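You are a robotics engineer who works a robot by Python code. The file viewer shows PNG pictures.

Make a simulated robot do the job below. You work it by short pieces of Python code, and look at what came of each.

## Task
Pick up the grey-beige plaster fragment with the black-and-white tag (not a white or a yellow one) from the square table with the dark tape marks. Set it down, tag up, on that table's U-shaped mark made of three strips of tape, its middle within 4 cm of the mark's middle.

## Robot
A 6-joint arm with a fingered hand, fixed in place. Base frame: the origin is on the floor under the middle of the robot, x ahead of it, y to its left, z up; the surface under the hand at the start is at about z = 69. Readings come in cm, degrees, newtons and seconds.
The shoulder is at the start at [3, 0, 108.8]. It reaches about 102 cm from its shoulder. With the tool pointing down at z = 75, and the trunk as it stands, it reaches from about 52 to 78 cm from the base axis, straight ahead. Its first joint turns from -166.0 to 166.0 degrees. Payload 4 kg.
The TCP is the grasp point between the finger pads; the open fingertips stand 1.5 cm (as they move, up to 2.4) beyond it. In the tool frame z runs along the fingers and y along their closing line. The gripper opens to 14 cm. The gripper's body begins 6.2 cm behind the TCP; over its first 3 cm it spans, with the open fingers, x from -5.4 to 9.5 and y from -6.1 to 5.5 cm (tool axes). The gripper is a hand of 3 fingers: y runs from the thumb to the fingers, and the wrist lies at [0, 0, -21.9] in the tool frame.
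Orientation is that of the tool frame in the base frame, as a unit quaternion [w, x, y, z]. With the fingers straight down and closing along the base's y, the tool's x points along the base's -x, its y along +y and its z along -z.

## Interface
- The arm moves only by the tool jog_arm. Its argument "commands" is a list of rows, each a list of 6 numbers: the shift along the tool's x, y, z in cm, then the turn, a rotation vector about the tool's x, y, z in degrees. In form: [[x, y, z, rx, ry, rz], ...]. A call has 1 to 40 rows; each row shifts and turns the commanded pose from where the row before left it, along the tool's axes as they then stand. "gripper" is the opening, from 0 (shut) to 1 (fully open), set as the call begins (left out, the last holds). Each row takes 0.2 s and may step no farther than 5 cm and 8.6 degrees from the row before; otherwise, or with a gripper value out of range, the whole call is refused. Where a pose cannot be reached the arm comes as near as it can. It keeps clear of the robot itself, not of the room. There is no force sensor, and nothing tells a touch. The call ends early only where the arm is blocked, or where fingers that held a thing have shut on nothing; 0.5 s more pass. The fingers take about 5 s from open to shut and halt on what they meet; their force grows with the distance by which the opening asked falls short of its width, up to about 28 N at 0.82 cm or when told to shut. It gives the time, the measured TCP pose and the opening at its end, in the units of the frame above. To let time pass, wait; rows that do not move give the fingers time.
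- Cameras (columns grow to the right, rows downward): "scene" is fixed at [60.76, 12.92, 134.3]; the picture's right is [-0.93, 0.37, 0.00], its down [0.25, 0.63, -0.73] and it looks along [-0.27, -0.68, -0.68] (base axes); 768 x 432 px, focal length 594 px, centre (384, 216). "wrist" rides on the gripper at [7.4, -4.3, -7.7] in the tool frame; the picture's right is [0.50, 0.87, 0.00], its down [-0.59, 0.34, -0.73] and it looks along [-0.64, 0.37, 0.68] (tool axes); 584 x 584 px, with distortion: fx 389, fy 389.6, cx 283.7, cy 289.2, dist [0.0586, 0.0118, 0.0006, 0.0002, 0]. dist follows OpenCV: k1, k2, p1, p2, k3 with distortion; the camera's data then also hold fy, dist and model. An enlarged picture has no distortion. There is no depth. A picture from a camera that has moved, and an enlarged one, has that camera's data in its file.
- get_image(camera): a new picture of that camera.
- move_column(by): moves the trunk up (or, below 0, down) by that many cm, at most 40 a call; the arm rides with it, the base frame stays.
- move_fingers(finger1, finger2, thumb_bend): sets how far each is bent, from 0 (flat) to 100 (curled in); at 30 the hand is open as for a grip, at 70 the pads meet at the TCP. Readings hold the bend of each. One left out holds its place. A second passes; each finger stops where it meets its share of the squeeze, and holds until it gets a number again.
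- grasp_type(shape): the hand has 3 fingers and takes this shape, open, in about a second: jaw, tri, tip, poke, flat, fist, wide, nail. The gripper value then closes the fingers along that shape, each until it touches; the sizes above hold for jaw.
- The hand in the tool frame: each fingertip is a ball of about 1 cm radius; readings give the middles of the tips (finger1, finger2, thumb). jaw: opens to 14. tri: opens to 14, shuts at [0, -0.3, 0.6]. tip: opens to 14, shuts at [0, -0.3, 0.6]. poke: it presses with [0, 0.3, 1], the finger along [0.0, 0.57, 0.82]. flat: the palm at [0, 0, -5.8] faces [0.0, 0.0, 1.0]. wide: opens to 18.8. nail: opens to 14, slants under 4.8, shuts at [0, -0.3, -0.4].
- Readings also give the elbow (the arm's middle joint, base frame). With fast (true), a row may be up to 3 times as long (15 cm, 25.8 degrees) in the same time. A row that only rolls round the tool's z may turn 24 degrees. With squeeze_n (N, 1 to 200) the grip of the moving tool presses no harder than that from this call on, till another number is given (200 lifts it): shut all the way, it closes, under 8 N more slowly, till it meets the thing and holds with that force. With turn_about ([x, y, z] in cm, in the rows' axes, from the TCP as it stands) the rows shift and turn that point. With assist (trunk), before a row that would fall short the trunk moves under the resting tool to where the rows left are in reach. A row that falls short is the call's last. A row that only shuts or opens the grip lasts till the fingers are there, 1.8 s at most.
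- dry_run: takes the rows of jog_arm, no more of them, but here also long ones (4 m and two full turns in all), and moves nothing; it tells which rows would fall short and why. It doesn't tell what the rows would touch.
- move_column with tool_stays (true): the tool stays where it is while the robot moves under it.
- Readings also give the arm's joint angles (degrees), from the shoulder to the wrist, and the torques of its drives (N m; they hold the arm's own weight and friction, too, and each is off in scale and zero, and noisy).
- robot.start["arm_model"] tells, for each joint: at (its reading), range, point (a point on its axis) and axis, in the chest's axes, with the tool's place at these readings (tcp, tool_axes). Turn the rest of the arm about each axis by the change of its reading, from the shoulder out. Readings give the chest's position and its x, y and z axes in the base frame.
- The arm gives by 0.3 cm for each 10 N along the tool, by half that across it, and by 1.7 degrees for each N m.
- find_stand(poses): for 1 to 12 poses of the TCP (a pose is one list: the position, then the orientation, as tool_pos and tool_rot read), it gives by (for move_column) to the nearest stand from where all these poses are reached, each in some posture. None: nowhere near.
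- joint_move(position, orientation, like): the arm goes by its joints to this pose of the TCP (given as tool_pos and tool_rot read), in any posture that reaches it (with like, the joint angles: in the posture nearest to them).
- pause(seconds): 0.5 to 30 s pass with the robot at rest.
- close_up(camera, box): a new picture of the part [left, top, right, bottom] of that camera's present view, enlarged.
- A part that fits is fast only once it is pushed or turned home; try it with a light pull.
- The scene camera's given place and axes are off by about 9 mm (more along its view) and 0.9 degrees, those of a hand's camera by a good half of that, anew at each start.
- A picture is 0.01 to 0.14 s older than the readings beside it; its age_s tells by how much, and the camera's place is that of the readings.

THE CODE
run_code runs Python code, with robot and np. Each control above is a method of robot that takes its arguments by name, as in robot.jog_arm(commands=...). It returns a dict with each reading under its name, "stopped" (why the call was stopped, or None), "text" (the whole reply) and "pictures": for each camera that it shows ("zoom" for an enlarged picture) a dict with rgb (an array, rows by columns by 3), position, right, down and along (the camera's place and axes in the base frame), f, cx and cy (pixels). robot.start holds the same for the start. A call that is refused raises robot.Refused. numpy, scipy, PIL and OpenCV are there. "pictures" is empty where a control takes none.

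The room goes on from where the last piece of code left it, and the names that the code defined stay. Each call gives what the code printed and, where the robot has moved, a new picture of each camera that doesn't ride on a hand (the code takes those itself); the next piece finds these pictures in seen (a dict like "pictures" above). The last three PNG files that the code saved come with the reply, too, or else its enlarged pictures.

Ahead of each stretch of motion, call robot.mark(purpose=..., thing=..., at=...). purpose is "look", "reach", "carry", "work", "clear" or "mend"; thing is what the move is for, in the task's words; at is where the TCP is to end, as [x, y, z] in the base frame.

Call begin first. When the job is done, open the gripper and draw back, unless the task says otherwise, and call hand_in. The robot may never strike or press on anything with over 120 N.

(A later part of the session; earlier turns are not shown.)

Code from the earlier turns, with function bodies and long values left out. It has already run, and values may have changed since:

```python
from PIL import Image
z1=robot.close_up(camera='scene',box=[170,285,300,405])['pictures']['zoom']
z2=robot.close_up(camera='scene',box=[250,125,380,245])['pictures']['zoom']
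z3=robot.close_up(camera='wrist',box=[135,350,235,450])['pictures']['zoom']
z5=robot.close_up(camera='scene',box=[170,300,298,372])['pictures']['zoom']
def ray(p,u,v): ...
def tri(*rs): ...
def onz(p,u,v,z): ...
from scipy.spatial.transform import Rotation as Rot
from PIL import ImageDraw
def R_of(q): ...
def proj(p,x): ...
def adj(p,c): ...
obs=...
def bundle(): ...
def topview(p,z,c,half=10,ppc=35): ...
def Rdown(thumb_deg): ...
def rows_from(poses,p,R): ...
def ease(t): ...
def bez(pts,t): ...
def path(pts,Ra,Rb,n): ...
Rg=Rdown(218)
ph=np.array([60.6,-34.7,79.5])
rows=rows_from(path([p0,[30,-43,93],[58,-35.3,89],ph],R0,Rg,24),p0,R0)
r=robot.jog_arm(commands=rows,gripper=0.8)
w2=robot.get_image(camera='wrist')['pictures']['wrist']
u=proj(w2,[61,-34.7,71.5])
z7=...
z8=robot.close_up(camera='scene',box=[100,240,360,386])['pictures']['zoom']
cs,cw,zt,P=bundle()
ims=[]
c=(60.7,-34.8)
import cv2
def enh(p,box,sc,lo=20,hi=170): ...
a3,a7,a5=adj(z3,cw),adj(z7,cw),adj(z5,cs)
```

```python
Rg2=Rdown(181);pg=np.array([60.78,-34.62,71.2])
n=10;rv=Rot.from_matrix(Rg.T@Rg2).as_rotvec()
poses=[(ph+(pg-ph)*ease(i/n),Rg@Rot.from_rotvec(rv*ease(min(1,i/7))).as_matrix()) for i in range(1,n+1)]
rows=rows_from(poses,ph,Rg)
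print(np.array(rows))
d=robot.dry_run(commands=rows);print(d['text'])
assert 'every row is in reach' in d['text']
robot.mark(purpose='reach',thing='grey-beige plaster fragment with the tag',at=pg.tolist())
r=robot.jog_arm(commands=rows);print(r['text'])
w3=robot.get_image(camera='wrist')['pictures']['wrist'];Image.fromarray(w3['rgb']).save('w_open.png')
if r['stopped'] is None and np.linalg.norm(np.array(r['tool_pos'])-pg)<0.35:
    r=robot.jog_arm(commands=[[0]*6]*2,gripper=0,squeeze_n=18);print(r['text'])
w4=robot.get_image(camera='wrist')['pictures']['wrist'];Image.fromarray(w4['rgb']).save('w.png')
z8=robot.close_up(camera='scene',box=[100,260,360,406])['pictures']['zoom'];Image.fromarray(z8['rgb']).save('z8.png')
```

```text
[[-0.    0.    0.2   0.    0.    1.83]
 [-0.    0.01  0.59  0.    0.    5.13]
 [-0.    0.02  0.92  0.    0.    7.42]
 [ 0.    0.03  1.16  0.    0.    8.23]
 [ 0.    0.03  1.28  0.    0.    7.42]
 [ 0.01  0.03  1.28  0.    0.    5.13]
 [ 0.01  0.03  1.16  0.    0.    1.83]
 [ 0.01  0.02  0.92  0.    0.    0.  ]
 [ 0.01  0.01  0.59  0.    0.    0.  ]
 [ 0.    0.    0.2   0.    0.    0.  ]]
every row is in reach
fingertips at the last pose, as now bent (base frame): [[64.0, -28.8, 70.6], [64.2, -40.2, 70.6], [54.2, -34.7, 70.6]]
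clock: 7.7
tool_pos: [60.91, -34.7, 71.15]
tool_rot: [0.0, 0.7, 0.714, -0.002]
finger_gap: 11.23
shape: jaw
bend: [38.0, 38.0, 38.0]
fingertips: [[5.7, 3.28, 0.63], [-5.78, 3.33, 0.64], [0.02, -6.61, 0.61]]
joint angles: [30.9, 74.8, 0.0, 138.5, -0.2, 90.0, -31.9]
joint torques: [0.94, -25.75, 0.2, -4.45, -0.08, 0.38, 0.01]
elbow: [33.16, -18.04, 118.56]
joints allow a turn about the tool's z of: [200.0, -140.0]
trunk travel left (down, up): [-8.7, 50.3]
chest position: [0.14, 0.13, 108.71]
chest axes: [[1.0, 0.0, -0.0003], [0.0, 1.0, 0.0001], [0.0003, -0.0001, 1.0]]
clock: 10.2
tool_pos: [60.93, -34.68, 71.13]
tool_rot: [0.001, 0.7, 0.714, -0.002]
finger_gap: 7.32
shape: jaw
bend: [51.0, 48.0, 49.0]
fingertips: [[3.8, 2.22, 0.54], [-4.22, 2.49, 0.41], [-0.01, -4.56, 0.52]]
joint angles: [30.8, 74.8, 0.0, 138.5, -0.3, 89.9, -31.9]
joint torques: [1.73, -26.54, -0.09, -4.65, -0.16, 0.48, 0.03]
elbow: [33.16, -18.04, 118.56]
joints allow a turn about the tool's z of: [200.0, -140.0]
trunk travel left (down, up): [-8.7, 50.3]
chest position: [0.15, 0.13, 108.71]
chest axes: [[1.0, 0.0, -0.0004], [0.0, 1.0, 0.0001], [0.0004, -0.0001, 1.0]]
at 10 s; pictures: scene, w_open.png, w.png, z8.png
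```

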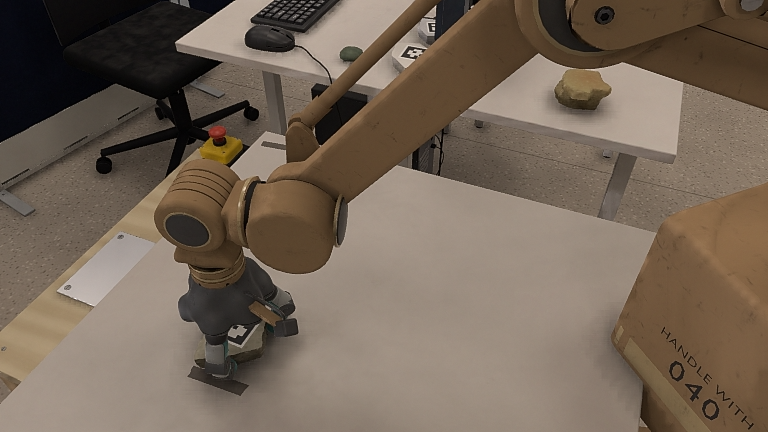

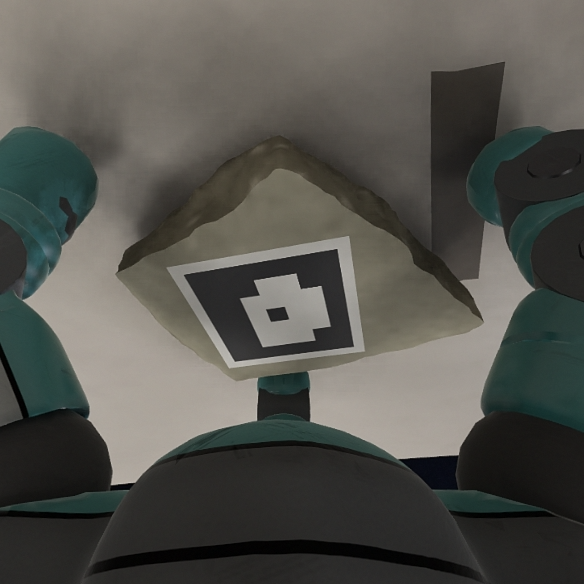

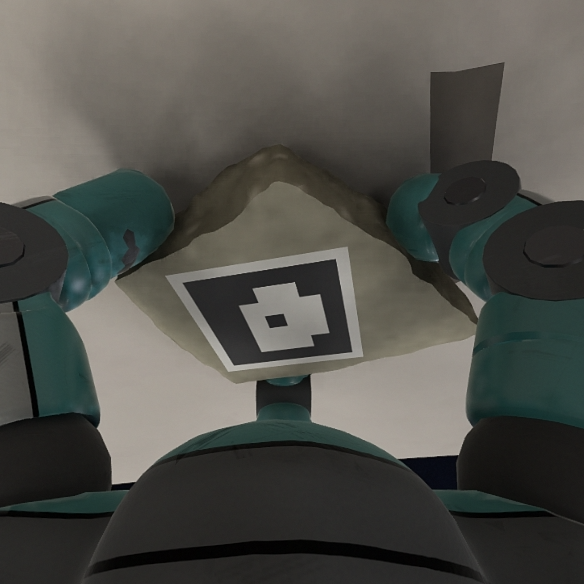

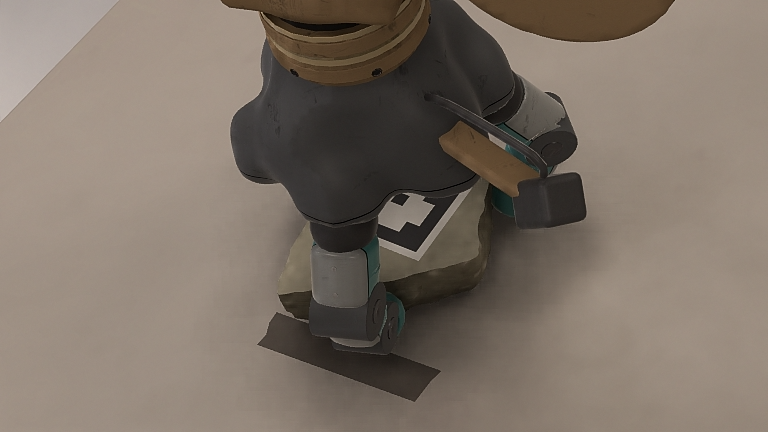

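```python
Up=np.array([onz(adj(z2,cs),*a,zt) for a in [(378,214),(405,221),(360,295),(330,291),(302,316),(290,339),(465,376),(477,352),(507,261),(477,255),(421,341),(454,347)]])
mark=(Up.mean(0)+Up[[0,5,6,8]].mean(0))/2;print('mark',Up.mean(0),Up[[0,5,6,8]].mean(0))
pp=np.array([mark[0]-0.2,mark[1]+0.35,71.2])
robot.mark(purpose='carry',thing='grey-beige plaster fragment with the tag',at=pp.tolist())
pl=pg+[-0.3,-0.35,4.0]
r=robot.jog_arm(commands=rows_from(path([pg,pg+[0,0,2.2],pl],Rg2,Rg2,5),pg,Rg2));print(r['text'])
w5=robot.get_image(camera='wrist')['pictures']['wrist'];Image.fromarray(w5['rgb']).save('w.png')
z8=robot.close_up(camera='scene',box=[100,260,360,406])['pictures']['zoom'];Image.fromarray(z8['rgb']).save('z8.png')
```

```text
mark [ 43.33 -55.39  68.89] [ 43.05 -55.56  68.89]
clock: 11.5
tool_pos: [60.63, -34.91, 75.15]
tool_rot: [0.0, 0.7, 0.714, -0.002]
finger_gap: 7.32
shape: jaw
bend: [51.0, 48.0, 49.0]
fingertips: [[3.8, 2.22, 0.54], [-4.22, 2.49, 0.41], [-0.01, -4.56, 0.52]]
joint angles: [31.2, 69.6, 0.0, 136.4, -0.2, 90.0, -32.3]
joint torques: [0.82, -25.88, 0.24, -5.06, -0.09, 0.4, 0.06]
elbow: [32.09, -17.69, 121.31]
joints allow a turn about the tool's z of: [200.0, -140.0]
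trunk travel left (down, up): [-8.7, 50.3]
chest position: [0.14, 0.13, 108.71]
chest axes: [[1.0, 0.0, -0.0003], [0.0, 1.0, 0.0001], [0.0003, -0.0001, 1.0]]
at 12 s; pictures: scene, w.png, z8.png
```

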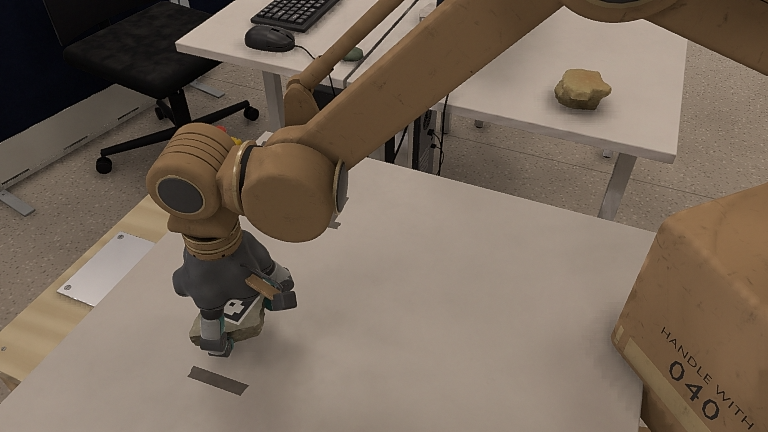

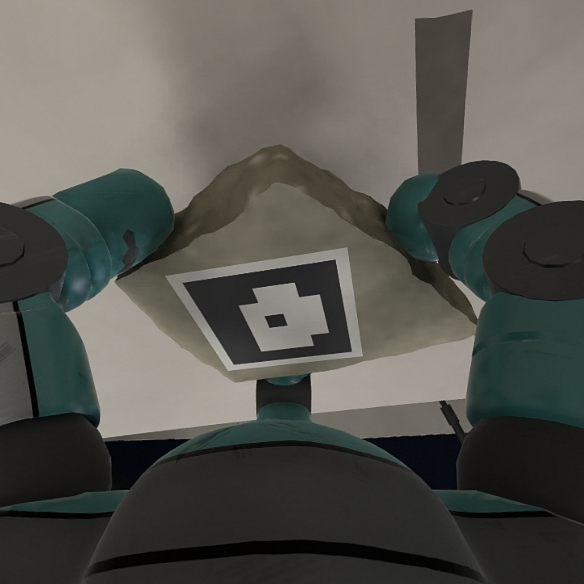

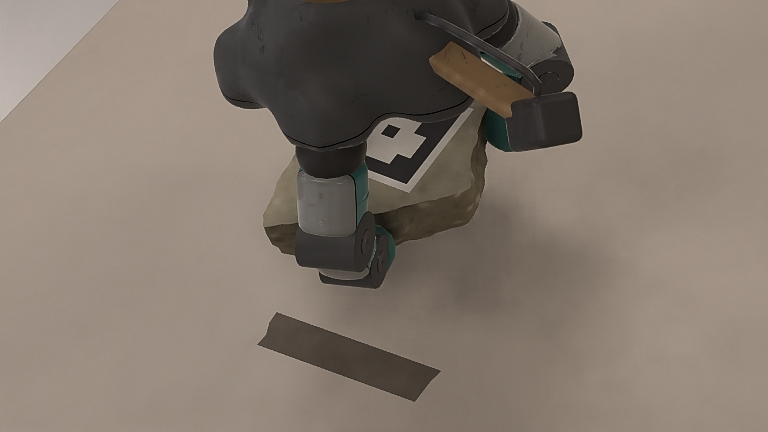

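```python
pp[2]=71.12
poses=path([pl,pl+[-3,-3.5,3],[pp[0]+0.5,pp[1]+0.6,79],[pp[0],pp[1],75],pp],Rg2,Rg2,20)
rows=rows_from(poses,pl,Rg2)
print(np.array([q for q,_ in poses])[-7:])
d=robot.dry_run(commands=rows);print(d['text'])
assert 'every row is in reach' in d['text']
robot.mark(purpose='carry',thing='grey-beige plaster fragment with the tag',at=pp.tolist())
r=robot.jog_arm(commands=rows);print(r['text'])
w6=robot.get_image(camera='wrist')['pictures']['wrist'];Image.fromarray(w6['rgb']).save('w.png')
z8=robot.close_up(camera='scene',box=[220,140,420,252])['pictures']['zoom'];Image.fromarray(z8['rgb']).save('z8.png')
```

```text
[[ 43.5  -54.53  74.19]
 [ 43.2  -54.88  73.35]
 [ 43.06 -55.05  72.59]
 [ 43.01 -55.11  71.96]
 [ 42.99 -55.12  71.5 ]
 [ 42.99 -55.13  71.22]
 [ 42.99 -55.13  71.12]]
every row is in reach
fingertips at the last pose, as now bent (base frame): [[45.2, -51.3, 70.7], [45.6, -59.4, 70.7], [38.4, -55.2, 70.7]]
clock: 16.0
tool_pos: [43.13, -55.22, 71.3]
tool_rot: [0.0, 0.7, 0.714, -0.002]
finger_gap: 7.31
shape: jaw
bend: [51.0, 48.0, 49.0]
fingertips: [[3.8, 2.22, 0.54], [-4.19, 2.42, 0.49], [-0.01, -4.56, 0.52]]
joint angles: [54.0, 75.7, 0.0, 137.1, -0.2, 89.8, -55.1]
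joint torques: [1.1, -26.93, 0.2, -4.65, -0.11, 0.36, 0.05]
elbow: [23.76, -28.39, 117.96]
joints allow a turn about the tool's z of: [220.0, -110.0]
trunk travel left (down, up): [-8.7, 50.3]
chest position: [0.14, 0.11, 108.71]
chest axes: [[1.0, 0.0, -0.0003], [0.0, 1.0, 0.0003], [0.0003, -0.0003, 1.0]]
at 16 s; pictures: scene, w.png, z8.png
```

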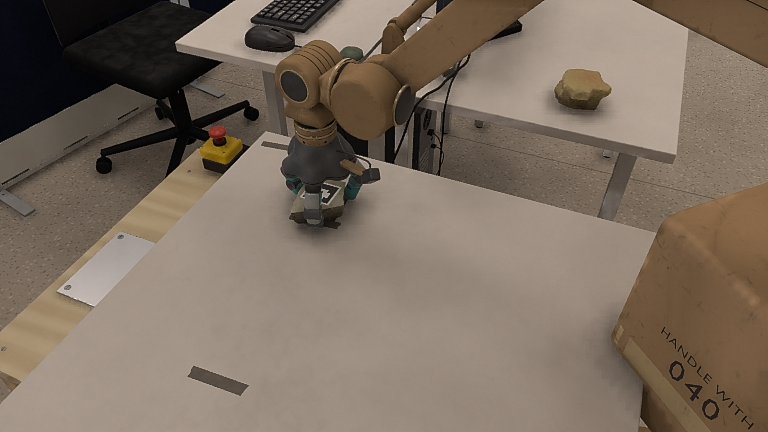

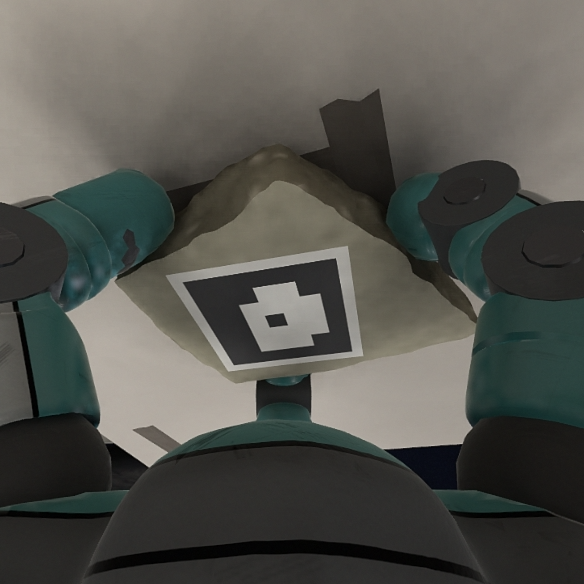

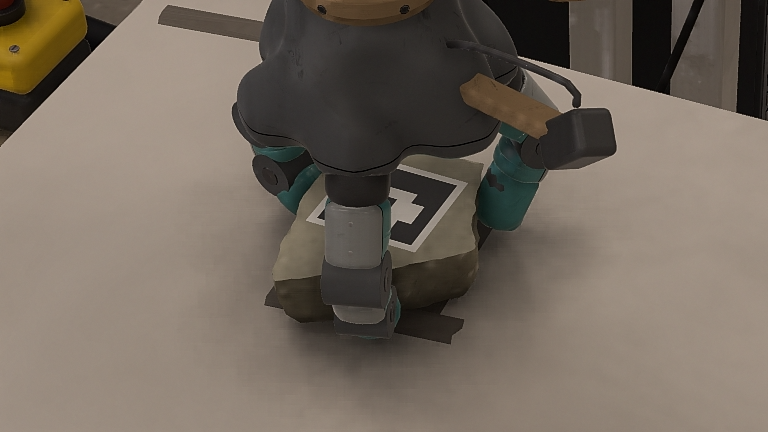

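```python
r=robot.jog_arm(commands=[[0,0,0.15,0,0,0]]);print(r['tool_pos'],r['stopped'])
pq=pp-[0,0,0.15];pe=pq+[0,0,16]
robot.mark(purpose='clear',thing='grey-beige plaster fragment with the tag',at=pe.tolist())
r=robot.jog_arm(commands=[[0]*6],gripper=0.82);print(r['tool_pos'],r['finger_gap'],r['stopped'])
assert r['finger_gap']>10.5
r=robot.jog_arm(commands=rows_from(path([pq,pe],Rg2,Rg2,10),pq,Rg2),gripper=1.0);print(r['text'])
w7=robot.get_image(camera='wrist')['pictures']['wrist'];Image.fromarray(w7['rgb']).save('w.png')
z9=robot.close_up(camera='scene',box=[250,125,380,245])['pictures']['zoom'];Image.fromarray(z9['rgb']).save('z9.png')
ims=[]
for p,z in ((adj(z2,cs),zt),(adj(z9,cs),71.9)):
    im=Image.fromarray(topview(p,z,mark,half=9,ppc=32));d=ImageDraw.Draw(im)
    d.ellipse([288-128,288-128,288+128,288+128],outline='red');d.ellipse([285,285,291,291],fill='red');ims.append(np.array(im))
Image.fromarray(np.hstack(ims)).save('top.png')
```

```text
[43.07, -55.22, 71.21] None
[43.04, -55.22, 71.16] 11.32 None
clock: 20.7
tool_pos: [43.03, -55.08, 87.23]
tool_rot: [0.001, 0.7, 0.714, -0.002]
finger_gap: 14.01
shape: jaw
bend: [30.0, 30.0, 30.0]
fingertips: [[6.89, 3.98, 0.6], [-7.04, 4.01, 0.62], [0.05, -7.92, 0.62]]
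joint angles: [53.9, 57.4, 0.0, 125.2, -0.2, 89.9, -55.0]
joint torques: [1.64, -24.76, 0.28, -5.47, -0.05, 0.43, 0.02]
elbow: [20.85, -24.92, 128.16]
joints allow a turn about the tool's z of: [220.0, -110.0]
trunk travel left (down, up): [-8.7, 50.3]
chest position: [0.13, 0.13, 108.71]
chest axes: [[1.0, 0.0, -0.0001], [0.0, 1.0, 0.0001], [0.0001, -0.0001, 1.0]]
at 21 s; pictures: scene, w.png, z9.png, top.png
```

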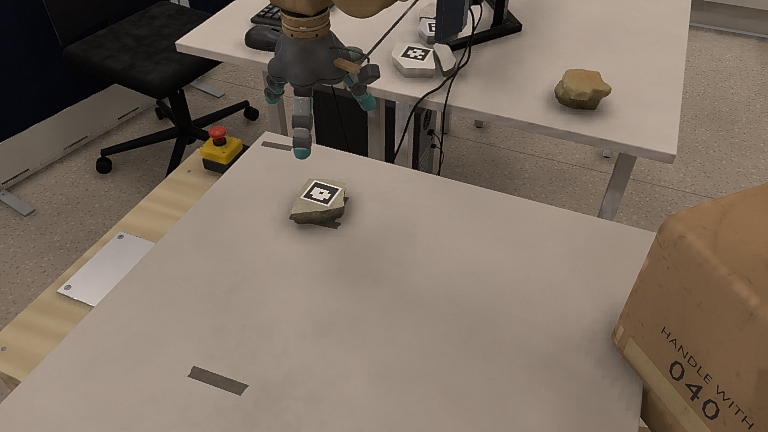

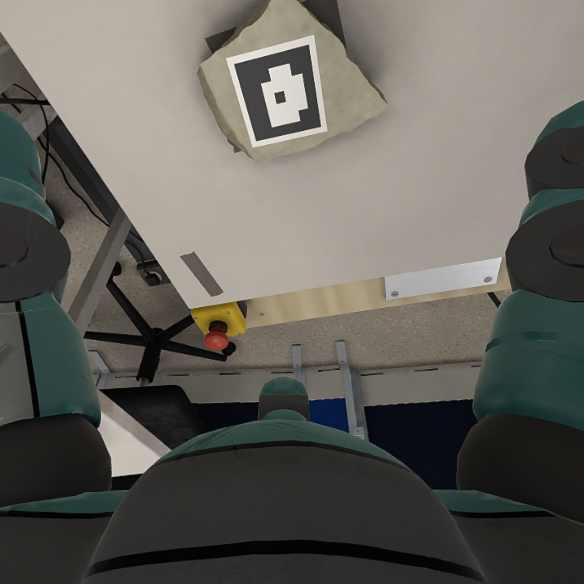

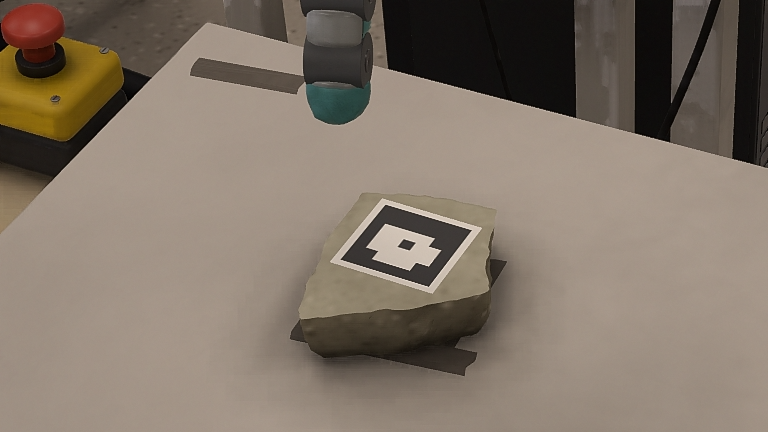

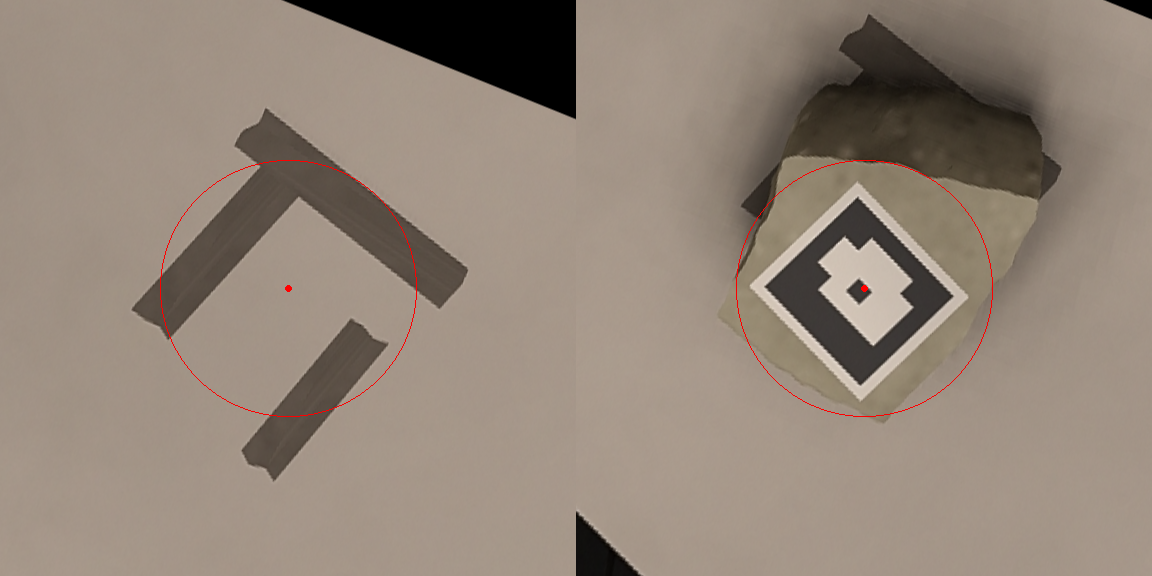

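Request:
hand_in()

```text
Handed in.
```

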